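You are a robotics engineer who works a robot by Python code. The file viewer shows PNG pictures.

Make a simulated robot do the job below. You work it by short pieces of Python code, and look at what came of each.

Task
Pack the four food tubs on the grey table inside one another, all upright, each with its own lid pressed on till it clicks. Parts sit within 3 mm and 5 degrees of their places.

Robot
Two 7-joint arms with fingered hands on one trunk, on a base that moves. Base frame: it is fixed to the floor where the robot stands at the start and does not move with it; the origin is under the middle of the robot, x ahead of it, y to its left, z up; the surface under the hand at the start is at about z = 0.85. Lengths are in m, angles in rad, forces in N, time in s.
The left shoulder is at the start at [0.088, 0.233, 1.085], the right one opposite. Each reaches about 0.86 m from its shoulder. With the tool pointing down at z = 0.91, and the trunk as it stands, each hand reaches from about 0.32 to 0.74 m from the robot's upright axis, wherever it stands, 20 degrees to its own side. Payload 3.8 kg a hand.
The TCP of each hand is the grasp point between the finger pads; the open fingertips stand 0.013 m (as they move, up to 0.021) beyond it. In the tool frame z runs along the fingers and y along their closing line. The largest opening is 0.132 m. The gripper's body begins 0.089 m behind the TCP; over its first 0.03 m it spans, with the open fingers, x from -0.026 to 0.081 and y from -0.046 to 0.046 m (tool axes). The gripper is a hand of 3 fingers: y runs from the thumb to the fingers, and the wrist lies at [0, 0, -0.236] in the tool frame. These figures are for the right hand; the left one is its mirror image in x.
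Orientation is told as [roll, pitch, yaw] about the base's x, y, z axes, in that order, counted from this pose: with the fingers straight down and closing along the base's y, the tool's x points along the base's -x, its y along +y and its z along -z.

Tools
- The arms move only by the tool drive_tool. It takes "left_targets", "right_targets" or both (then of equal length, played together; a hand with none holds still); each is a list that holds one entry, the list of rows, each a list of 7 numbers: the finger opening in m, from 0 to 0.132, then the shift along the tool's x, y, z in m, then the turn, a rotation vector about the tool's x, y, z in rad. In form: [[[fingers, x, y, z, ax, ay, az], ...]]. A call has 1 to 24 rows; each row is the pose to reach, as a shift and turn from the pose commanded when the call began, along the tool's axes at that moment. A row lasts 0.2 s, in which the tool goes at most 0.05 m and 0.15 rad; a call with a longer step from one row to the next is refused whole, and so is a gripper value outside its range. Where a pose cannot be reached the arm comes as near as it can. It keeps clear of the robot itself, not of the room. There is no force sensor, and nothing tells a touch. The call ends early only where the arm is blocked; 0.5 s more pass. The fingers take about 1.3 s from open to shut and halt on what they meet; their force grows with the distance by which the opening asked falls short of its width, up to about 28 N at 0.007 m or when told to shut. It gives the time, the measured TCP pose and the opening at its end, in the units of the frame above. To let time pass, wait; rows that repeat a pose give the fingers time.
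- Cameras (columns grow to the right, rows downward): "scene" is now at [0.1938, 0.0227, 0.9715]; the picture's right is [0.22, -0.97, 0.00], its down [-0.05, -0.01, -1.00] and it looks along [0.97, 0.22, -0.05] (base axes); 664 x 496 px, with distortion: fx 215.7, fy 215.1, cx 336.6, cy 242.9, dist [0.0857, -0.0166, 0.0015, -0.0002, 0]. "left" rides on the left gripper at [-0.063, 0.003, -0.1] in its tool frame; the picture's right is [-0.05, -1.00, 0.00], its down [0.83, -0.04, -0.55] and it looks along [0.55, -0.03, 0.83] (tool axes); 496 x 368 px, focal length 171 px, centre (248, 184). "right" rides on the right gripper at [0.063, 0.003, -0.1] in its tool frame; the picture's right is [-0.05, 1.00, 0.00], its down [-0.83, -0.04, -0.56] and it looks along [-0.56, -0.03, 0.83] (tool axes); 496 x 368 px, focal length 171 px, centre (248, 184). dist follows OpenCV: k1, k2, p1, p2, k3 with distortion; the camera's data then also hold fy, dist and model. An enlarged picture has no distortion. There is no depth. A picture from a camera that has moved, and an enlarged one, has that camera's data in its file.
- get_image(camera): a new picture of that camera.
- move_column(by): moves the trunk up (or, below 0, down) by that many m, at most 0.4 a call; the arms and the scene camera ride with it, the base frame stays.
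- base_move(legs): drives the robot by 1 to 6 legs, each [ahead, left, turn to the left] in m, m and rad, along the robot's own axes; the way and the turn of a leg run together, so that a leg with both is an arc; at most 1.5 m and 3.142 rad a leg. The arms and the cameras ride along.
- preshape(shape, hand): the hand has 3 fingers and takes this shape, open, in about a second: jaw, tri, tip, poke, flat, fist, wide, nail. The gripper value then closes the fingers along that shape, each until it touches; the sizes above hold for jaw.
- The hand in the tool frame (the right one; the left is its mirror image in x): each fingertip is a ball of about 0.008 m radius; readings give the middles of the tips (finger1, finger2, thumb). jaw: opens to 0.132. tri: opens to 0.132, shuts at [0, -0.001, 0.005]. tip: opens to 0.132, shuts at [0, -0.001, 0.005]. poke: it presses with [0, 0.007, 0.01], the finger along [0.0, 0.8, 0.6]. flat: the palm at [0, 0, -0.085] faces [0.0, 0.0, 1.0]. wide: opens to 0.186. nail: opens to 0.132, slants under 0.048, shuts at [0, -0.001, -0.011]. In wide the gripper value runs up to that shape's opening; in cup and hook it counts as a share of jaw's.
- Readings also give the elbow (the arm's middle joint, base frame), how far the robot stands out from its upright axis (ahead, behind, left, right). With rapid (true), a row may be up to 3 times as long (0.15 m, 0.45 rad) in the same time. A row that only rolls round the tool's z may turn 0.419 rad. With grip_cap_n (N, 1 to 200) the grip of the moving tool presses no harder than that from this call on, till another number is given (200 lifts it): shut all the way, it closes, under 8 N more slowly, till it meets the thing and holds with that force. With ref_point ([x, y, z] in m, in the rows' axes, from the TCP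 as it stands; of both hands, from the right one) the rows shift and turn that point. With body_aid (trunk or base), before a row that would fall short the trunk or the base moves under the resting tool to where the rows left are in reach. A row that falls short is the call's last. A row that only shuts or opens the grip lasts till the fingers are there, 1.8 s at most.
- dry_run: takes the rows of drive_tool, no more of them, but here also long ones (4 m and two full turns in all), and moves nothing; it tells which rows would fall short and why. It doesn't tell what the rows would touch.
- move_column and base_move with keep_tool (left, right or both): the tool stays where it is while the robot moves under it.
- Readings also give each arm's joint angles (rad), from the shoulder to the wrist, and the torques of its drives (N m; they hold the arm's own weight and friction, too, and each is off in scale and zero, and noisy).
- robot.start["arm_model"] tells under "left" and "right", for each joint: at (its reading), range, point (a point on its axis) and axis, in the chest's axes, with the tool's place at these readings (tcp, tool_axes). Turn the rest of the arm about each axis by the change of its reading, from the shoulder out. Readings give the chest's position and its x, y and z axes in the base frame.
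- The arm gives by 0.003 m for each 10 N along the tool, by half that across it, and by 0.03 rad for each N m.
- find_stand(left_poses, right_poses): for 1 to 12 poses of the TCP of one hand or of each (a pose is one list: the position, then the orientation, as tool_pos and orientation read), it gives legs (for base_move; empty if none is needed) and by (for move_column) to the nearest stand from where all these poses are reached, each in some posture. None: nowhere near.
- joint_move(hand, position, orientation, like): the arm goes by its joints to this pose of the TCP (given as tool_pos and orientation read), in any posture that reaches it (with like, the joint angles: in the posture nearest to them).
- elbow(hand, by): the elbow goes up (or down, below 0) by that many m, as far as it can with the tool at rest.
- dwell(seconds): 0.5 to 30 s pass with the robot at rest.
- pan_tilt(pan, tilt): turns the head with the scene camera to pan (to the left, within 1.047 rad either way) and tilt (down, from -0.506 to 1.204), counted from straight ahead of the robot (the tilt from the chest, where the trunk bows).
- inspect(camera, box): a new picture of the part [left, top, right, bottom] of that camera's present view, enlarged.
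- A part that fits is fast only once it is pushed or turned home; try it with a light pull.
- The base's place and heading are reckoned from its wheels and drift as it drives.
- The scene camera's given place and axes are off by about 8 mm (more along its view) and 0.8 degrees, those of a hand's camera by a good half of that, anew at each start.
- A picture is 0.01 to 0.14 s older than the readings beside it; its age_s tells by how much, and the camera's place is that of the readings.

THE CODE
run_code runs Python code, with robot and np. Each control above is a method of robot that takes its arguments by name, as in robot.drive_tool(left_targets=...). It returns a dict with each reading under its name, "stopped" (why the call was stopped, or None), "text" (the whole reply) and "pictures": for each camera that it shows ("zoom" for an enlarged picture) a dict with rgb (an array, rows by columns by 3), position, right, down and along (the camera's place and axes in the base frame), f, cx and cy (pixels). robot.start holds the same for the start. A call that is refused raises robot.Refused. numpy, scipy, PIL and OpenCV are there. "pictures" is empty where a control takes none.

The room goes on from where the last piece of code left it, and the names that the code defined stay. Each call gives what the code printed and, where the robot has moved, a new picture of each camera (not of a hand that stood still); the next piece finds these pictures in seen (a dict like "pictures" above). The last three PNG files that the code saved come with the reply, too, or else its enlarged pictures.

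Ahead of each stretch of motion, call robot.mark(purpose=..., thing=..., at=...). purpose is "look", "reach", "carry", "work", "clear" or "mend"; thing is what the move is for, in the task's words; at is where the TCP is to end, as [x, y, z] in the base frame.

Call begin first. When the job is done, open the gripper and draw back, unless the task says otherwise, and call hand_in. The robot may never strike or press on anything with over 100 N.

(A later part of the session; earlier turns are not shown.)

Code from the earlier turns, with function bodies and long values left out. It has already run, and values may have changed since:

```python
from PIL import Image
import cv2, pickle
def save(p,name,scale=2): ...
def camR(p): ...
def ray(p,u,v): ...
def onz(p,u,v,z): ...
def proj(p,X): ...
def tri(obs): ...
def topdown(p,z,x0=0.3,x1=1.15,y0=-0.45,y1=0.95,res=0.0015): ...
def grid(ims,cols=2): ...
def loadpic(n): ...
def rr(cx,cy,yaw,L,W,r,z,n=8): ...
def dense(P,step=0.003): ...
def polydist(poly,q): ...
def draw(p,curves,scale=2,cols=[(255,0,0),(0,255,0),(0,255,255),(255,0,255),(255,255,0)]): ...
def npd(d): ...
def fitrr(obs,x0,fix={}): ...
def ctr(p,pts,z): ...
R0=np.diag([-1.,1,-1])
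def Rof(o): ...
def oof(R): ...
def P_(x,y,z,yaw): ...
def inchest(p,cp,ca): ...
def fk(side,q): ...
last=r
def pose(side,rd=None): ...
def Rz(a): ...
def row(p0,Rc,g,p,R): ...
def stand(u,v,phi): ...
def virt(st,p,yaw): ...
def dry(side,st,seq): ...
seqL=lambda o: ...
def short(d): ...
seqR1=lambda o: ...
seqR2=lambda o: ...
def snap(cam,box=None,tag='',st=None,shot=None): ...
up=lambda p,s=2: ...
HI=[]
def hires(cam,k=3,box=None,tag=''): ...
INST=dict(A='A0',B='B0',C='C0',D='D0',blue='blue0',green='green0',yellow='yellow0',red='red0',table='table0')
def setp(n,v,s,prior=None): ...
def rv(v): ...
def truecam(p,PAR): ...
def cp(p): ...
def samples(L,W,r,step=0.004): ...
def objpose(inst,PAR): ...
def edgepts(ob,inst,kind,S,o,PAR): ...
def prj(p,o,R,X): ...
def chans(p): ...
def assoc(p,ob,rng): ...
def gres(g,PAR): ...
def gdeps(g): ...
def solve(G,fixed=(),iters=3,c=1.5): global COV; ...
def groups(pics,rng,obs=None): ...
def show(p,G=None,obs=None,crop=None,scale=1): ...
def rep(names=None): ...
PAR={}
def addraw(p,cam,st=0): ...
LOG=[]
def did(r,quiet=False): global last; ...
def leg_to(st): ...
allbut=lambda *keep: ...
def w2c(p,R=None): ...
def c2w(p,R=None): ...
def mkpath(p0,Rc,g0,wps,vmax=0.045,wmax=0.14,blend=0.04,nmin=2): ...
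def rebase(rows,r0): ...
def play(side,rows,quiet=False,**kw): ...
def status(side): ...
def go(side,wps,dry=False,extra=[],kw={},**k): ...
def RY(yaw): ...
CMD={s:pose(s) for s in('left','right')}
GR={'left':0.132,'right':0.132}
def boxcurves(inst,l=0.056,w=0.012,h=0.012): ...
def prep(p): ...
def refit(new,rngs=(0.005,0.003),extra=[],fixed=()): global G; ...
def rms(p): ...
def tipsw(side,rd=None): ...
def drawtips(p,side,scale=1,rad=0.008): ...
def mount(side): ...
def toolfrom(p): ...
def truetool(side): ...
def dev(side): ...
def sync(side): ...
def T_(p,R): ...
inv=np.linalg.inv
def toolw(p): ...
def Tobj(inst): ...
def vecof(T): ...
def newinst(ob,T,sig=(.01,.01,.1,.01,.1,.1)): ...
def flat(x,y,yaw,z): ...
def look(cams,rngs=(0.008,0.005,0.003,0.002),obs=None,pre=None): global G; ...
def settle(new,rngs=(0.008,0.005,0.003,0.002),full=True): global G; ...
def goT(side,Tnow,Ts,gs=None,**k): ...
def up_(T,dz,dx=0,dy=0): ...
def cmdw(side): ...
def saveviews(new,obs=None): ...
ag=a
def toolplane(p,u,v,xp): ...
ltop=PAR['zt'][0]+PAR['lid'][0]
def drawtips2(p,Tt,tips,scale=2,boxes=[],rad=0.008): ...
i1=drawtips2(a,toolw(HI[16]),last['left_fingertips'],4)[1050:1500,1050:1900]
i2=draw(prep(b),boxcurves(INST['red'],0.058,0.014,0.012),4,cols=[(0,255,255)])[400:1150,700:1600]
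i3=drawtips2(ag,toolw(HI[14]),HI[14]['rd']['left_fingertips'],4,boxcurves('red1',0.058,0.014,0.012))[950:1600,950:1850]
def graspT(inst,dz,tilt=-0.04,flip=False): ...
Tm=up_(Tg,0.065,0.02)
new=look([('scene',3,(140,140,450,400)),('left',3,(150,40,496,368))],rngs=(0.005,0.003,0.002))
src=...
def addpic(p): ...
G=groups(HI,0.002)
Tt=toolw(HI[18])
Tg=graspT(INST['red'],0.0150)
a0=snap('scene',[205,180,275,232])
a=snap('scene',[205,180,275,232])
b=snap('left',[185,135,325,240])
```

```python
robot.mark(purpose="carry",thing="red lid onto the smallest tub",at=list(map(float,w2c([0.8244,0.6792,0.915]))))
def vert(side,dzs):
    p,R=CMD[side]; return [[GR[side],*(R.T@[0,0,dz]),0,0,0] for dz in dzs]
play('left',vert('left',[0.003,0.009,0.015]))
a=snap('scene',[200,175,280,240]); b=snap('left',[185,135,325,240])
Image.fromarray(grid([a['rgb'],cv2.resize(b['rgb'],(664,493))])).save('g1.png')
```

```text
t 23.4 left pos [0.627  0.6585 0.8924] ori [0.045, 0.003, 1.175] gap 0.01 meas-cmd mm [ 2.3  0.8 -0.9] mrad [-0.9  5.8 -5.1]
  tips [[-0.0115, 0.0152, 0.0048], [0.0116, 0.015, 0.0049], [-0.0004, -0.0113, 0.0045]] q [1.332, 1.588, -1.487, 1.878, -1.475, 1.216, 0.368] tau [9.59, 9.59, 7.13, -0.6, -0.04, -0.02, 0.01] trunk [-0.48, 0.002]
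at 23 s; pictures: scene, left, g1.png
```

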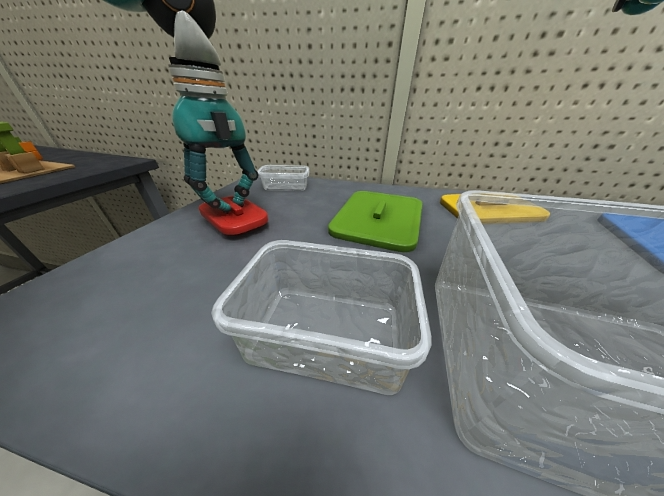

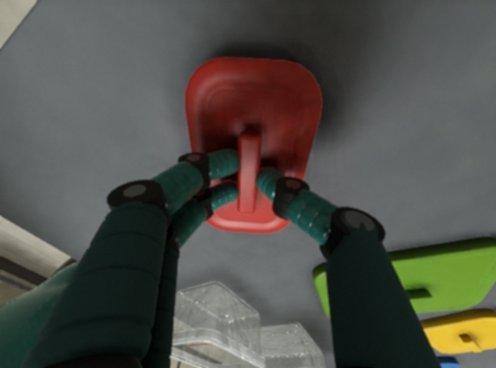

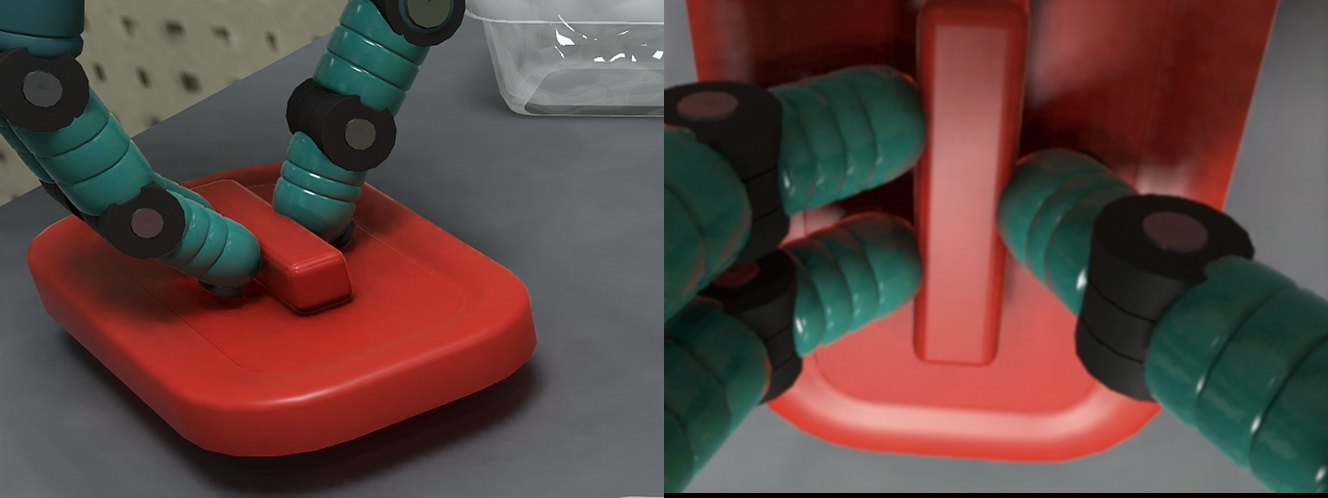

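```python
newinst('red',up_(Tobj('red2'),0.0135))
new=look([('scene',3,(140,140,450,400)),('left',3,(150,40,496,368))],rngs=(0.006,0.004,0.002))
rep([INST['red'],'D0'])
Tt=toolw(new[1]); HOLD=inv(Tt)@Tobj(INST['red']); print(HOLD, 'true-cmd',(Tt-cmdw('left'))[:3,3]*1000)
def above(tub,dz):
    x,y,yaw=PAR[INST[tub]][:3]; return flat(x,y,yaw,PAR['zt'][0]+PAR['d'+tub][3]+dz)
Tg=above('D',0.012)@inv(HOLD)
T1=Tt.copy(); T1[2,3]=Tg[2,3]+0.015
goT('left',Tt,[T1,up_(Tg,0.018,-0.01),Tg],vmax=0.03,wmax=0.11,blend=0.025)
Tt=cmdw('left'); newinst('red',Tt@HOLD)
new=look([('scene',3,(180,100,450,400)),('left',3,(0,40,340,368))],rngs=(0.006,0.004,0.002))
rep([INST['red'],'D0']); Tt=toolw(new[1]); HOLD=inv(Tt)@Tobj(INST['red']); print(HOLD, 'true-cmd',(Tt-cmdw('left'))[:3,3]*1000)
saveviews(new)
a=snap('scene',[245,135,325,195]); Image.fromarray(up(a)).save('g3.png')
```

```text
19 scene (438, 0.13) [-0.1 -0.  -0.  -0.1  0.1 -0. ] {'C': 146, 'D': 98, 'green': 123, 'yellow': 17, 'red': 54}
20 left (288, 0.19) [ 0.1 -1.   1.   1.8 -1.  -0.4] {'A': 14, 'C': 124, 'blue': 4, 'green': 51, 'yellow': 38, 'red': 44, 'table': 13}
red3      [ 0.6282  0.6605  1.1761  0.0134 -0.0003 -0.0001] +- [0.9 0.8 3.9 0.2 4.6 2.4]
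D0        [0.8242 0.679  1.9631 0.     0.     0.    ] +- [1.  1.1 2.5 0.  0.  0. ]
[[-1.      0.0064  0.0022 -0.0001]
 [ 0.0065  0.999   0.0435  0.0019]
 [-0.0019  0.0435 -0.9991  0.0281]
 [ 0.      0.      0.      1.    ]] true-cmd [ 1.4986 -0.474  -0.2187]
12 rows; every row is in reach
t 26.2 left pos [0.8227 0.6804 0.9343] ori [0.049, 0.006, 1.966] gap 0.01 meas-cmd mm [ 0.6  1.2 -1.9] mrad [-5.7  3.6  3.5]
  tips [[-0.0115, 0.0152, 0.0048], [0.0116, 0.015, 0.0049], [-0.0004, -0.0113, 0.0045]] q [1.485, 1.021, -1.447, 0.628, -1.321, 1.496, 0.501] tau [14.86, 9.68, 3.59, -0.75, -0.02, 0.01, 0.03] trunk [-0.48, 0.002]
21 scene (404, 0.13) [-0.   0.  -0.   0.1  0.1  0. ] {'C': 142, 'D': 70, 'green': 123, 'yellow': 17, 'red': 52}
22 left (312, 0.22) [ 0.5 -1.  -0.1 -0.7 -0.4  0.5] {'A': 69, 'B': 26, 'C': 12, 'blue': 48, 'green': 52, 'yellow': 60, 'red': 45}
red4      [ 0.8241  0.6794  1.9629  0.0565 -0.0002  0.0056] +- [1.  1.  4.9 0.2 3.8 2.3]
D0        [0.8245 0.6784 1.9623 0.     0.     0.    ] +- [0.9 1.  2.4 0.  0.  0. ]
[[-1.      0.0033  0.0006 -0.0001]
 [ 0.0033  0.9988  0.0488  0.0017]
 [-0.0005  0.0488 -0.9988  0.0277]
 [ 0.      0.      0.      1.    ]] true-cmd [-0.486   0.7141  0.0589]
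at 26 s; pictures: scene, left, g1.png, g2.png, g3.png
```

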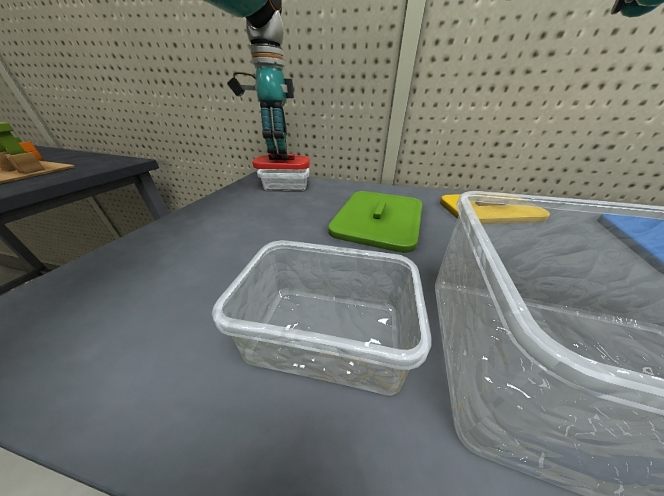

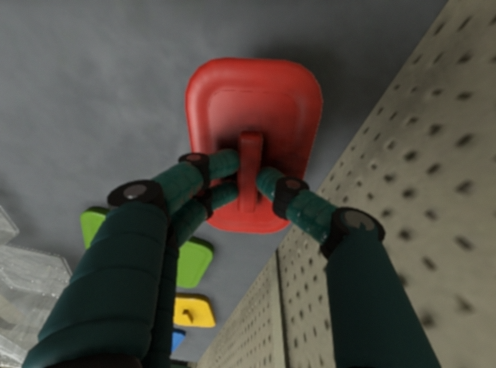

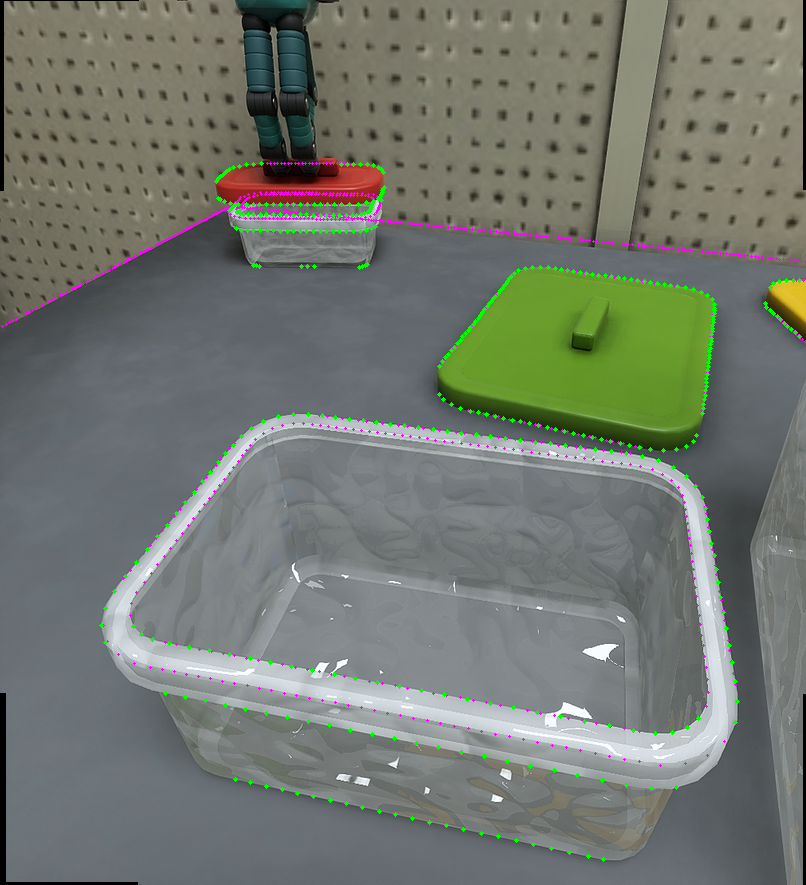

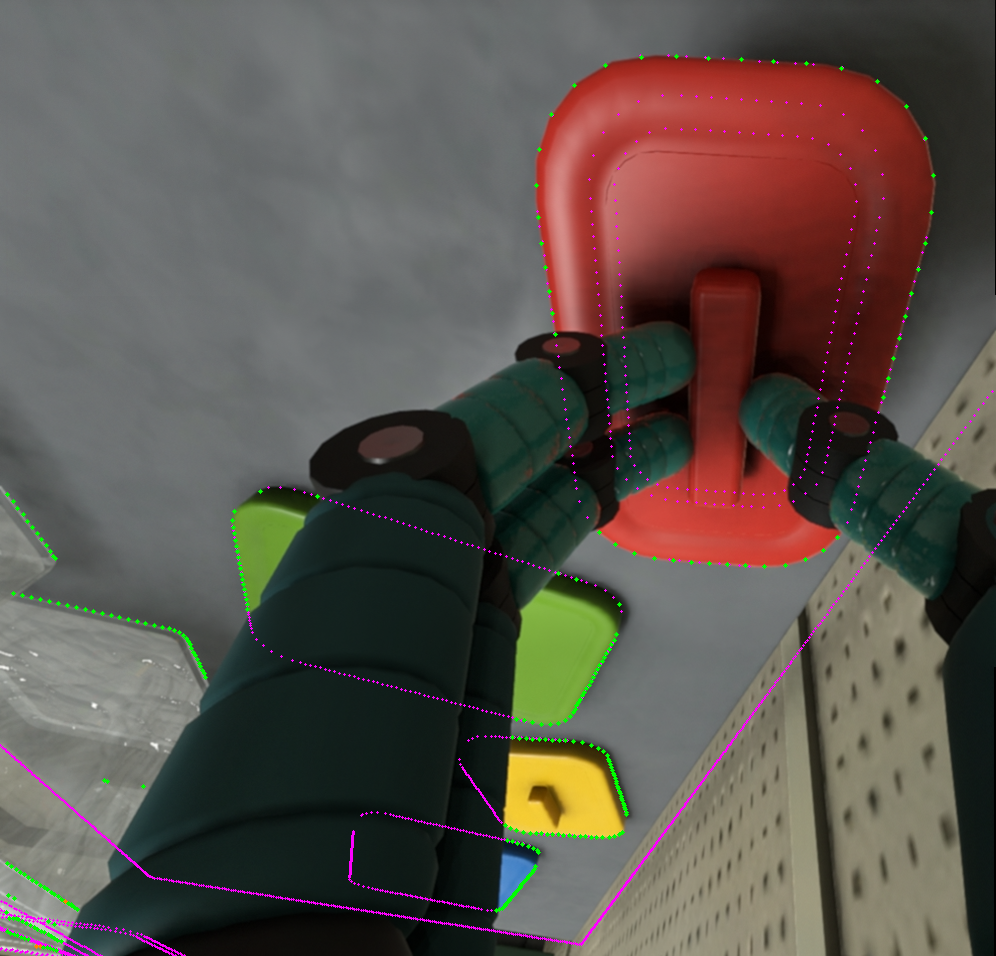

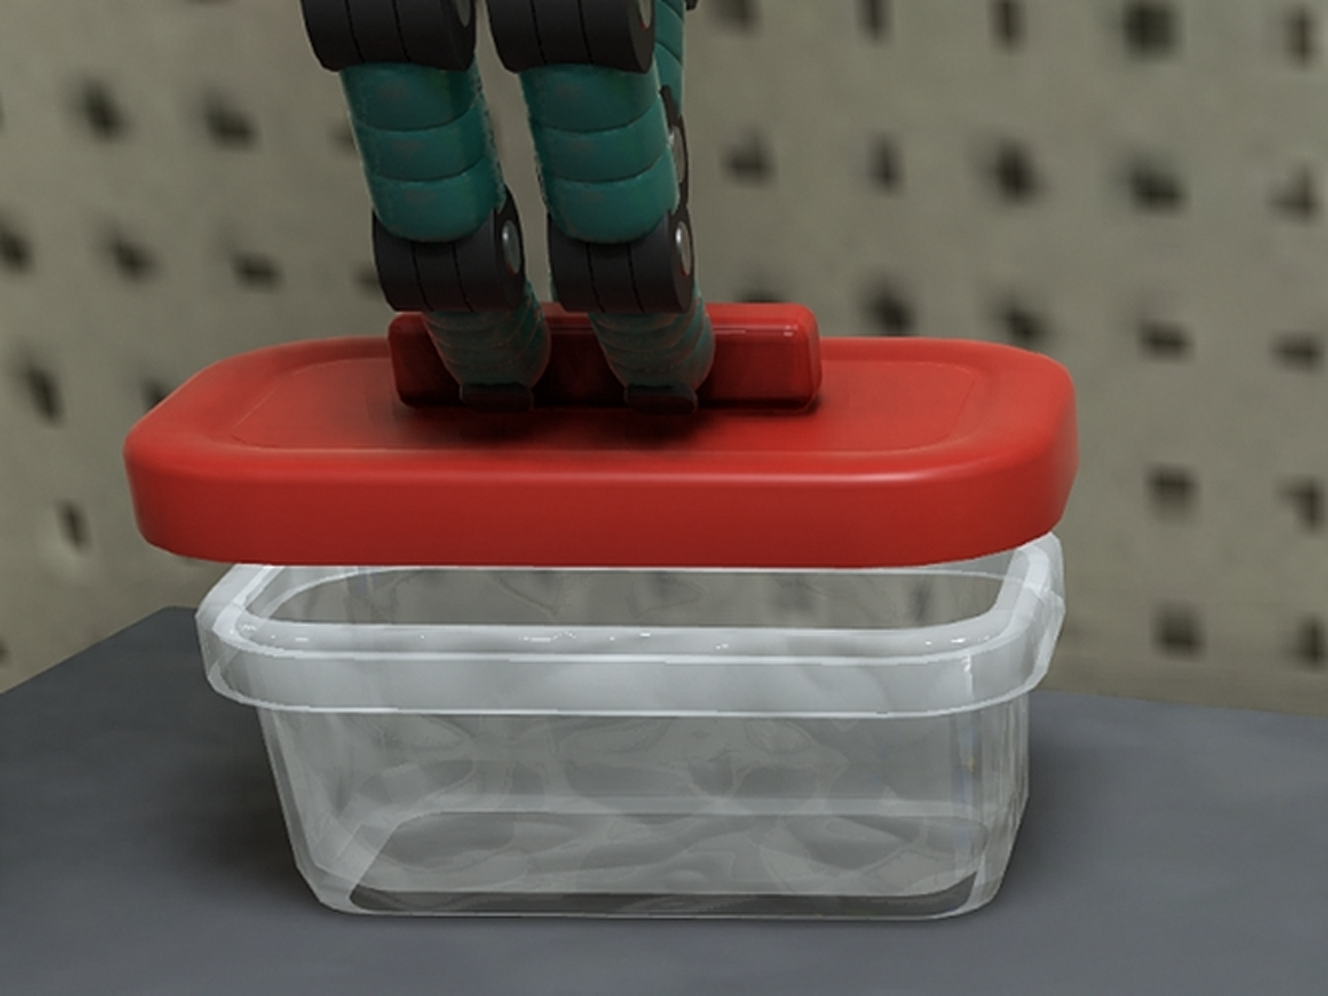

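```python
Tg=above('D',-0.008)@inv(HOLD)
goT('left',Tt,[up_(Tg,0.012),Tg],vmax=0.008,blend=0.004)
Tt=cmdw('left'); newinst('red',Tt@HOLD); newinst('D',Tobj('D0'),(.003,.003,.03,1e-6,1e-6,1e-6))
def nolip(ob,k=('base',)):
    def f(p): p.setdefault('kinds',{})[ob]=list(k)
    return f
new=look([('scene',3,(180,100,450,400)),('left',3,(0,40,340,368))],rngs=(0.006,0.004,0.002),pre=nolip('D',('base','lip')))
rep([INST['red'],INST['D'],'D0','dD']); Tt=toolw(new[1]); HOLD=inv(Tt)@Tobj(INST['red']); print(HOLD, 'true-cmd',(Tt-cmdw('left'))[:3,3]*1000)
a=snap('scene',[245,135,325,195]); Image.fromarray(up(a)).save('g3.png')
```

```text
4 rows; every row is in reach
t 27.2 left pos [0.8232 0.679  0.9155] ori [0.039, 0.003, 1.964] gap 0.01 meas-cmd mm [ 1.1  0.2 -0.8] mrad [  1.6 -10.   -0.8]
  tips [[-0.0115, 0.0152, 0.0048], [0.0116, 0.015, 0.0049], [-0.0004, -0.0113, 0.0045]] q [1.459, 1.002, -1.449, 0.621, -1.328, 1.461, 0.504] tau [14.16, 8.6, 3.87, -0.84, 0.11, 0.08, -0.08] trunk [-0.48, 0.002]
23 scene (377, 0.14) [-0.1  0.   0.1  0.   0.   0.1] {'C': 142, 'D': 42, 'green': 123, 'yellow': 17, 'red': 53}
24 left (233, 0.15) [ 0.3 -0.3 -0.3 -0.5  0.7  0.8] {'A': 34, 'B': 7, 'blue': 41, 'green': 50, 'yellow': 57, 'red': 44}
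red5      [ 0.8254  0.678   1.9644  0.0382 -0.0041  0.0012] +- [0.9 0.9 4.9 0.2 3.8 2.5]
D1        [0.8273 0.6787 1.9626 0.     0.     0.    ] +- [ 1.2  1.4 21.6  0.   0.   0. ]
D0        [0.8244 0.6782 1.9624 0.     0.     0.    ] +- [0.9 0.9 2.3 0.  0.  0. ]
dD        [0.1208 0.0712 0.0208 0.0445] +- [0.2 0.2 0.2 0.1]
[[-1.      0.0043 -0.0012 -0.    ]
 [ 0.0042  0.999   0.0447  0.0017]
 [ 0.0014  0.0447 -0.999   0.0273]
 [ 0.      0.      0.      1.    ]] true-cmd [ 0.8129 -0.3506  1.5718]
at 27 s; pictures: scene, left, g3.png
```

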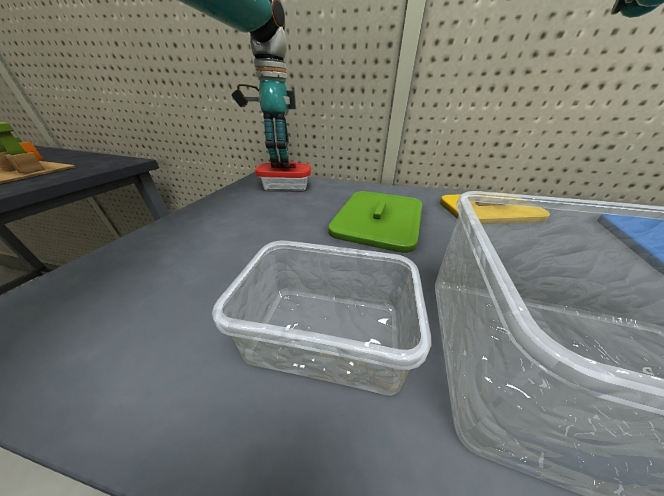

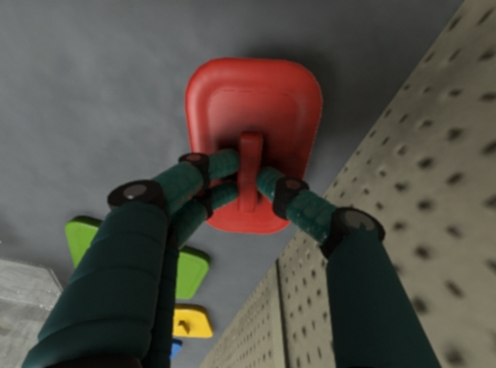

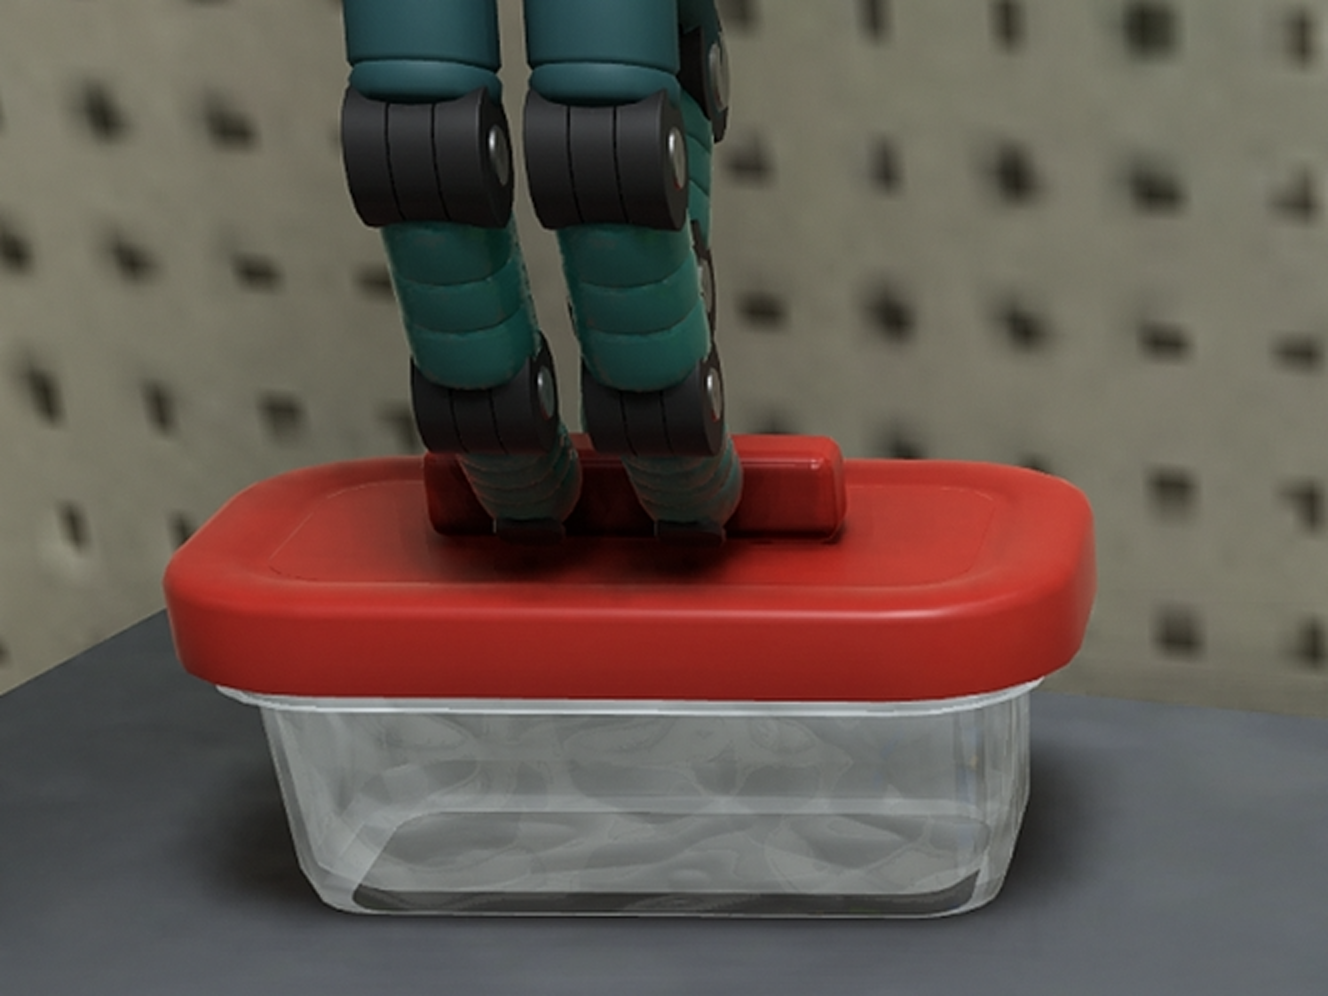

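```python
robot.mark(purpose="work",thing="press the red lid onto the smallest tub",at=list(map(float,w2c(Tt[:3,3]-[0,0,0.003]))))
play('left',vert('left',[-0.003,-0.006,-0.008,-0.008]))
INST['D']='D0'
newinst('red',up_(Tobj(INST['red']),-0.002))
new=look([('scene',3,(180,100,450,400)),('left',3,(0,40,340,368))],rngs=(0.006,0.004,0.002),pre=nolip('D',('base',)))
rep([INST['red']]); Tt=toolw(new[1]); print(inv(Tt)@Tobj(INST['red']), 'true-cmd',(Tt-cmdw('left'))[:3,3]*1000)
a=snap('scene',[245,135,325,195]); Image.fromarray(up(a)).save('g3.png')
```

```text
t 28.2 left pos [0.8224 0.6803 0.9145] ori [0.034, 0.003, 1.965] gap 0.0107 meas-cmd mm [0.3 1.5 6.2] mrad [  3.5 -14.6   0.3]
  tips [[-0.0115, 0.0152, 0.0048], [0.0116, 0.015, 0.0049], [-0.0002, -0.0106, 0.0034]] q [1.454, 0.995, -1.447, 0.607, -1.328, 1.454, 0.497] tau [7.82, 4.59, 0.83, 0.3, 0.21, -0.18, 0.03] trunk [-0.48, 0.002]
25 scene (351, 0.14) [-0.1 -0.  -0.   0.1  0.1  0. ] {'C': 142, 'D': 18, 'green': 121, 'yellow': 17, 'red': 53}
26 left (224, 0.19) [-0.4 -0.3  0.3 -0.1  0.1 -0.4] {'A': 33, 'blue': 38, 'green': 53, 'yellow': 56, 'red': 44}
red6      [0.8252 0.6784 1.9641 0.0369 0.0001 0.0033] +- [0.9 0.9 4.9 0.2 3.8 2.4]
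[[-1.      0.003  -0.0006 -0.0002]
 [ 0.003   0.9994  0.0348  0.0025]
 [ 0.0007  0.0348 -0.9994  0.0266]
 [ 0.      0.      0.      1.    ]] true-cmd [1.2644 0.2859 7.5974]
at 28 s; pictures: scene, g3.png
```

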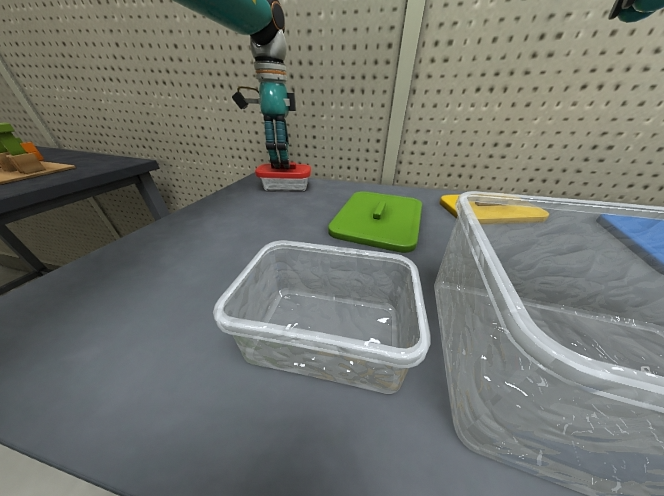

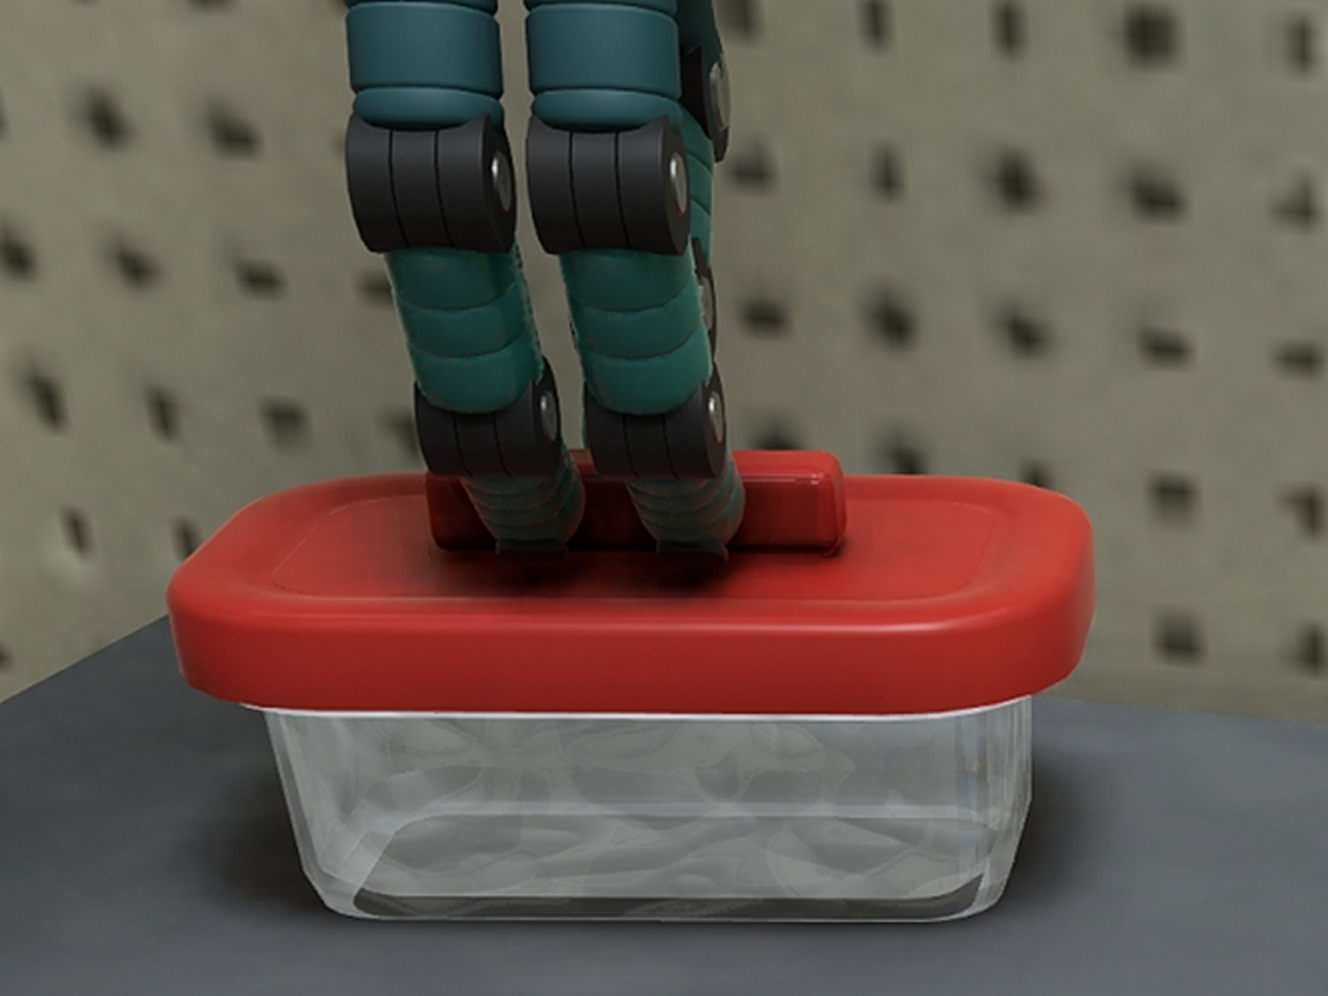

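```python
play('left',vert('left',[-0.003,-0.005]))
newinst('red',Tobj(INST['red']))
new=look([('scene',3,(180,100,450,400)),('left',3,(0,40,340,368))],rngs=(0.004,0.002),pre=nolip('D',('base',)))
rep([INST['red']]); Tt=toolw(new[1]); print(inv(Tt)@Tobj(INST['red']), 'true-cmd',(Tt-cmdw('left'))[:3,3]*1000)
a=snap('scene',[245,135,325,195]); Image.fromarray(up(a)).save('g3.png')
def force(side,rd,rd0):
    ca=np.array(rd['chest axes']).T; q=np.array(rd[side+'_joint angles']); p0=fk(side,q)[0]
    J=np.array([ca@(fk(side,q+1e-5*np.eye(7)[i])[0]-p0)/1e-5 for i in range(7)])
    dt=np.array(rd[side+'_joint torques'])-rd0[side+'_joint torques']; return np.linalg.lstsq(J,-dt,rcond=None)[0], -J[:,2]@dt/(J[:,2]@J[:,2])
print(force('left',LOG[-2],LOG[-3]),force('left',LOG[-1],LOG[-3]))
```

```text
t 28.8 left pos [0.8228 0.6804 0.9143] ori [0.034, 0.005, 1.968] gap 0.0113 meas-cmd mm [ 0.7  1.6 11. ] mrad [  1.7 -15.4   3.3]
  tips [[-0.0121, 0.0159, 0.0047], [0.0116, 0.015, 0.0049], [-0.001, -0.0099, 0.0026]] q [1.452, 0.988, -1.447, 0.593, -1.328, 1.452, 0.49] tau [3.97, 0.07, 0.11, 0.43, 0.46, -0.65, -0.05] trunk [-0.48, 0.002]
27 scene (352, 0.12) [-0.1  0.  -0.   0.   0.1 -0. ] {'C': 140, 'D': 20, 'green': 121, 'yellow': 18, 'red': 53}
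28 left (219, 0.17) [-0.1 -0.4 -0.1  0.3  0.5 -0.8] {'A': 33, 'blue': 36, 'green': 50, 'yellow': 56, 'red': 44}
red7      [0.8255 0.6783 1.9645 0.0368 0.003  0.004 ] +- [0.8 0.8 4.9 0.2 3.8 2.4]
[[-1.      0.0024 -0.0002 -0.0002]
 [ 0.0024  0.9996  0.0291  0.0028]
 [ 0.0003  0.0291 -0.9996  0.0264]
 [ 0.      0.      0.      1.    ]] true-cmd [ 1.6847  0.2326 12.3044]
(array([-0.7619,  1.1299, 13.6647]), np.float64(13.216988981123142)) (array([-4.5098,  3.5783, 24.2842]), np.float64(21.849495492845605))
at 29 s; pictures: scene, g3.png
```

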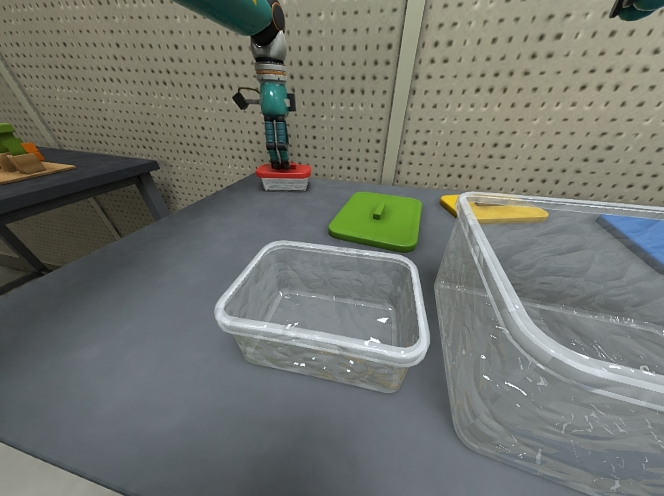

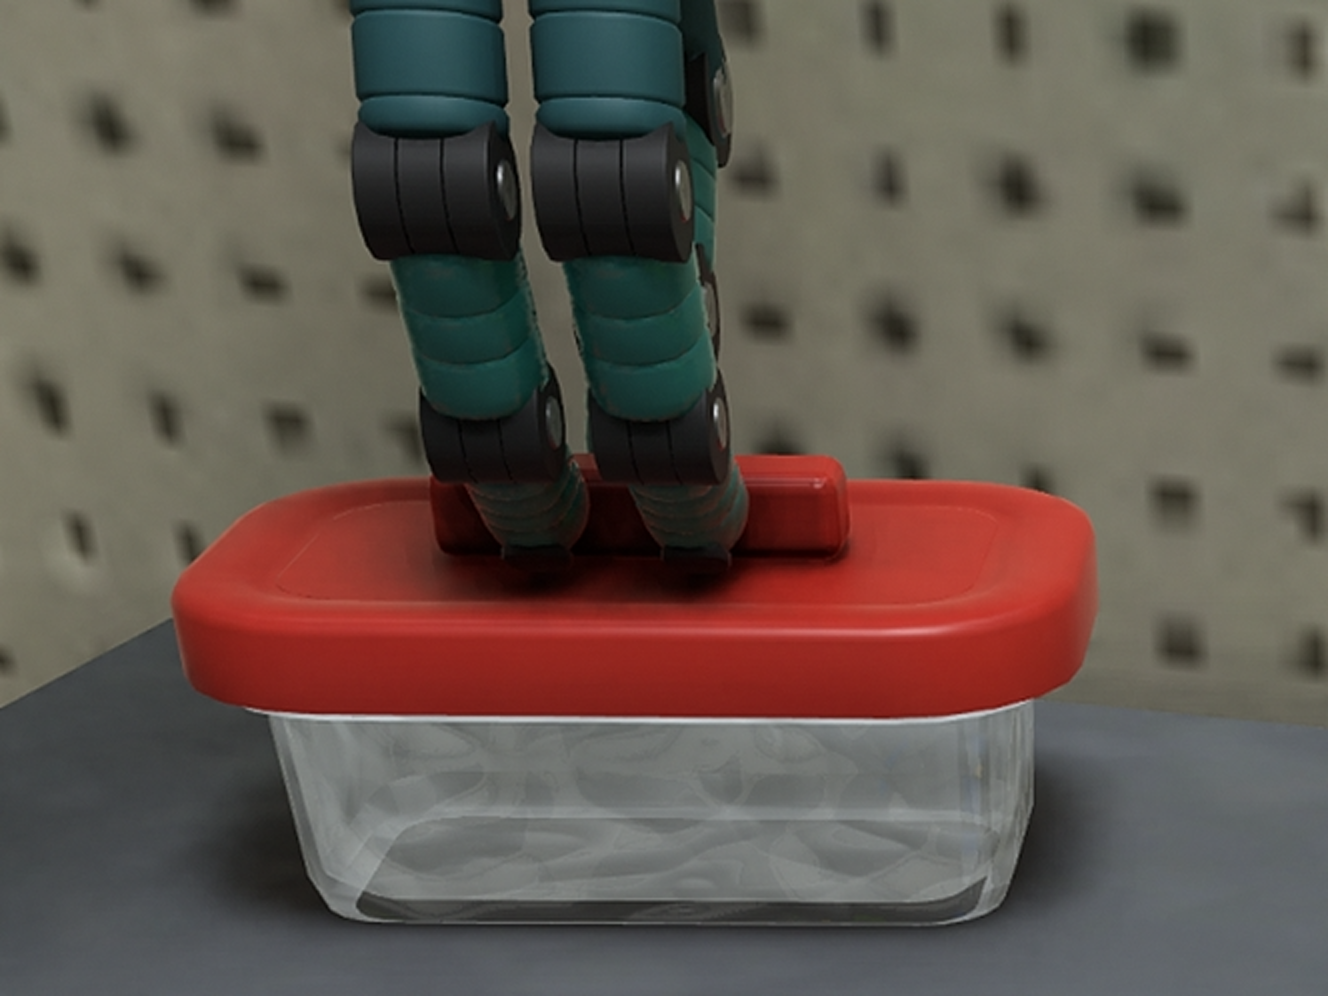

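```python
robot.mark(purpose="work",thing="light pull on the red lid",at=list(map(float,w2c(Tt[:3,3]+[0,0,0.012]))))
play('left',vert('left',[0.006,0.011,0.015,0.020,0.025]))
a=snap('scene',[245,135,325,195]); Image.fromarray(up(a)).save('g3.png')
```

```text
t 30.7 left pos [0.8232 0.6792 0.9259] ori [0.041, 0.001, 1.966] gap 0.0107 meas-cmd mm [ 1.1  0.4 -2.4] mrad [ 2.7 -7.4  1.2]
  tips [[-0.0122, 0.0152, 0.0052], [0.0116, 0.015, 0.0049], [-0.0002, -0.0104, 0.0041]] q [1.473, 1.014, -1.447, 0.639, -1.332, 1.475, 0.513] tau [15.45, 10.3, 4.34, -0.73, -0.01, -0.02, -0.02] trunk [-0.48, 0.002]
at 31 s; pictures: scene, left, g3.png
```

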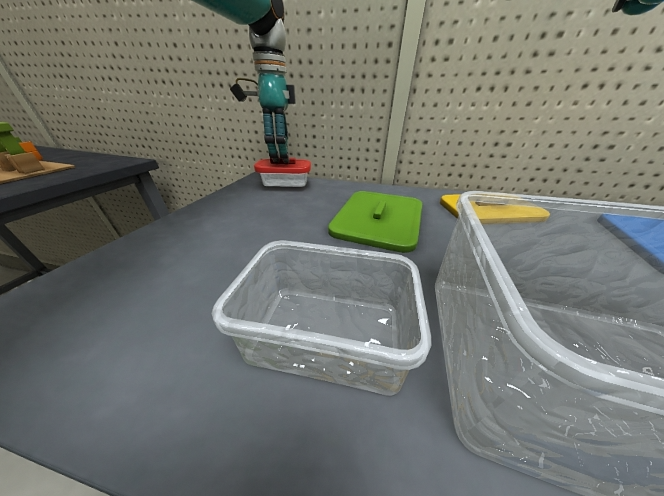

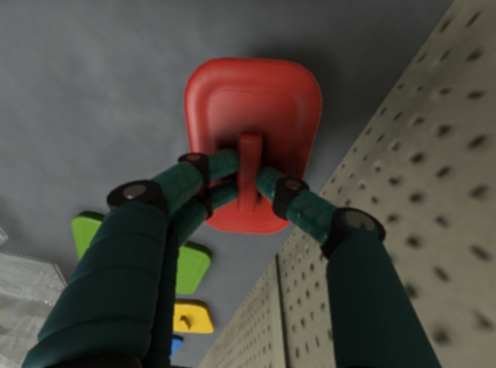

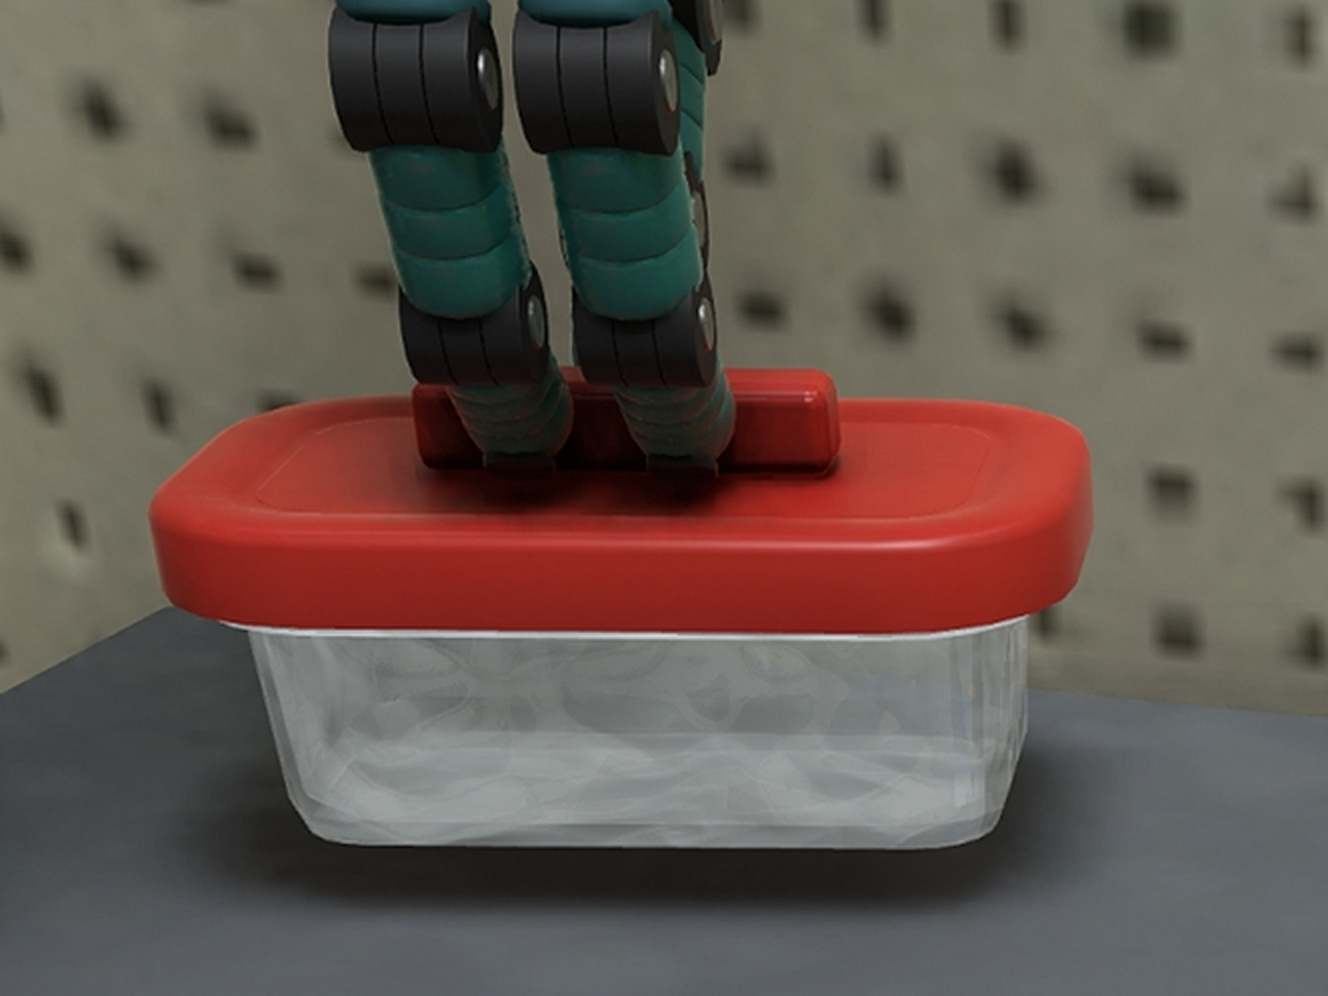

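```python
SEAT=0.0076
def tubunder(tub,Tl): return Tl@T_([0,0,-(PAR['d'+tub][3]-SEAT)],np.eye(3))
newinst('red',up_(Tobj(INST['red']),0.011)); INST['D']=None
new=look([('scene',3,(180,100,450,400)),('left',3,(0,40,340,368))],rngs=(0.006,0.004,0.002))
rep([INST['red'],'C0']); Tt=toolw(new[1]); HOLD=inv(Tt)@Tobj(INST['red']); print(HOLD,'true-cmd',(Tt-cmdw('left'))[:3,3]*1000)
Tg=above('C',0.012)@inv(HOLD)
robot.mark(purpose="carry",thing="closed smallest tub into the third tub",at=list(map(float,w2c(Tg[:3,3]-[0,0,0.043]))))
zc=Tg[2,3]+0.055
T1=Tt.copy(); T1[2,3]=zc-0.02; T1[:2,3]+=[-0.01,-0.01]
Tm=up_(Tg,0.06,0.07,0.055)
goT('left',Tt,[T1,Tm,up_(Tg,0.052),Tg],vmax=0.035,wmax=0.11,blend=0.03)
Tt=cmdw('left'); newinst('red',Tt@HOLD)
new=look([('scene',3,(140,100,560,420)),('left',3,(80,0,496,368)),('right',3,(160,0,496,250))],rngs=(0.006,0.004,0.002))
rep([INST['red'],'C0']); Tt=toolw(new[1]); HOLD=inv(Tt)@Tobj(INST['red']); print(HOLD, 'true-cmd',(Tt-cmdw('left'))[:3,3]*1000)
saveviews(new)
```

```text
29 scene (335, 0.1) [-0.  -0.  -0.   0.   0.  -0.1] {'C': 146, 'green': 119, 'yellow': 17, 'red': 53}
30 left (253, 0.17) [ 0.5  1.1 -1.2  1.1  0.5 -1.1] {'A': 46, 'B': 5, 'C': 5, 'blue': 44, 'green': 51, 'yellow': 58, 'red': 44}
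red8      [0.825  0.6779 1.9653 0.0474 0.0009 0.0005] +- [0.8 0.8 4.9 0.2 3.8 2.4]
C0        [0.4857 0.41   1.7622 0.     0.     0.    ] +- [0.5 0.4 1.6 0.  0.  0. ]
[[-1.      0.0054  0.0001 -0.0001]
 [ 0.0054  0.9992  0.0397  0.002 ]
 [ 0.0001  0.0397 -0.9992  0.0269]
 [ 0.      0.      0.      1.    ]] true-cmd [ 0.5957 -0.4476 -1.6285]
17 rows; every row is in reach
t 35.1 left pos [0.4858 0.4085 0.9621] ori [0.041, -0.002, 1.764] gap 0.0107 meas-cmd mm [0.6 0.5 0.4] mrad [1.9 1.7 1.6]
  tips [[-0.0122, 0.0152, 0.0052], [0.0116, 0.015, 0.0049], [-0.0004, -0.0111, 0.0029]] q [1.703, 1.126, -1.466, 2.339, -1.449, 1.333, 1.946] tau [11.39, 4.81, 6.27, -0.82, 0.21, 0.04, -0.05] trunk [-0.48, 0.002]
31 scene (345, 0.18) [ 0.2  0.2  0.   0.2 -0.3  0. ] {'A': 64, 'C': 105, 'green': 65, 'yellow': 59, 'red': 52}
32 left (511, 0.28) [ 0.2 -0.6 -0.   0.4 -0.6  0.3] {'A': 128, 'B': 119, 'C': 52, 'blue': 28, 'green': 71, 'yellow': 56, 'red': 44, 'table': 13}
33 right (401, 0.21) [ 0.1  0.   0.4  1.1 -1.5 -0.2] {'A': 129, 'C': 53, 'blue': 46, 'green': 53, 'yellow': 70, 'red': 44, 'table': 6}
red9      [ 0.4872  0.4095  1.7672  0.0858 -0.0002 -0.0017] +- [0.5 0.4 2.6 0.1 2.9 1.8]
C0        [0.4858 0.4102 1.7624 0.     0.     0.    ] +- [0.5 0.4 1.4 0.  0.  0. ]
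[[-1.      0.0085  0.0005  0.0001]
 [ 0.0085  0.999   0.0429  0.0017]
 [-0.0001  0.0429 -0.9991  0.0272]
 [ 0.      0.      0.      1.    ]] true-cmd [ 1.2369 -0.6096  3.2817]
at 35 s; pictures: scene, left, g1.png, g2.png, g3.png
```

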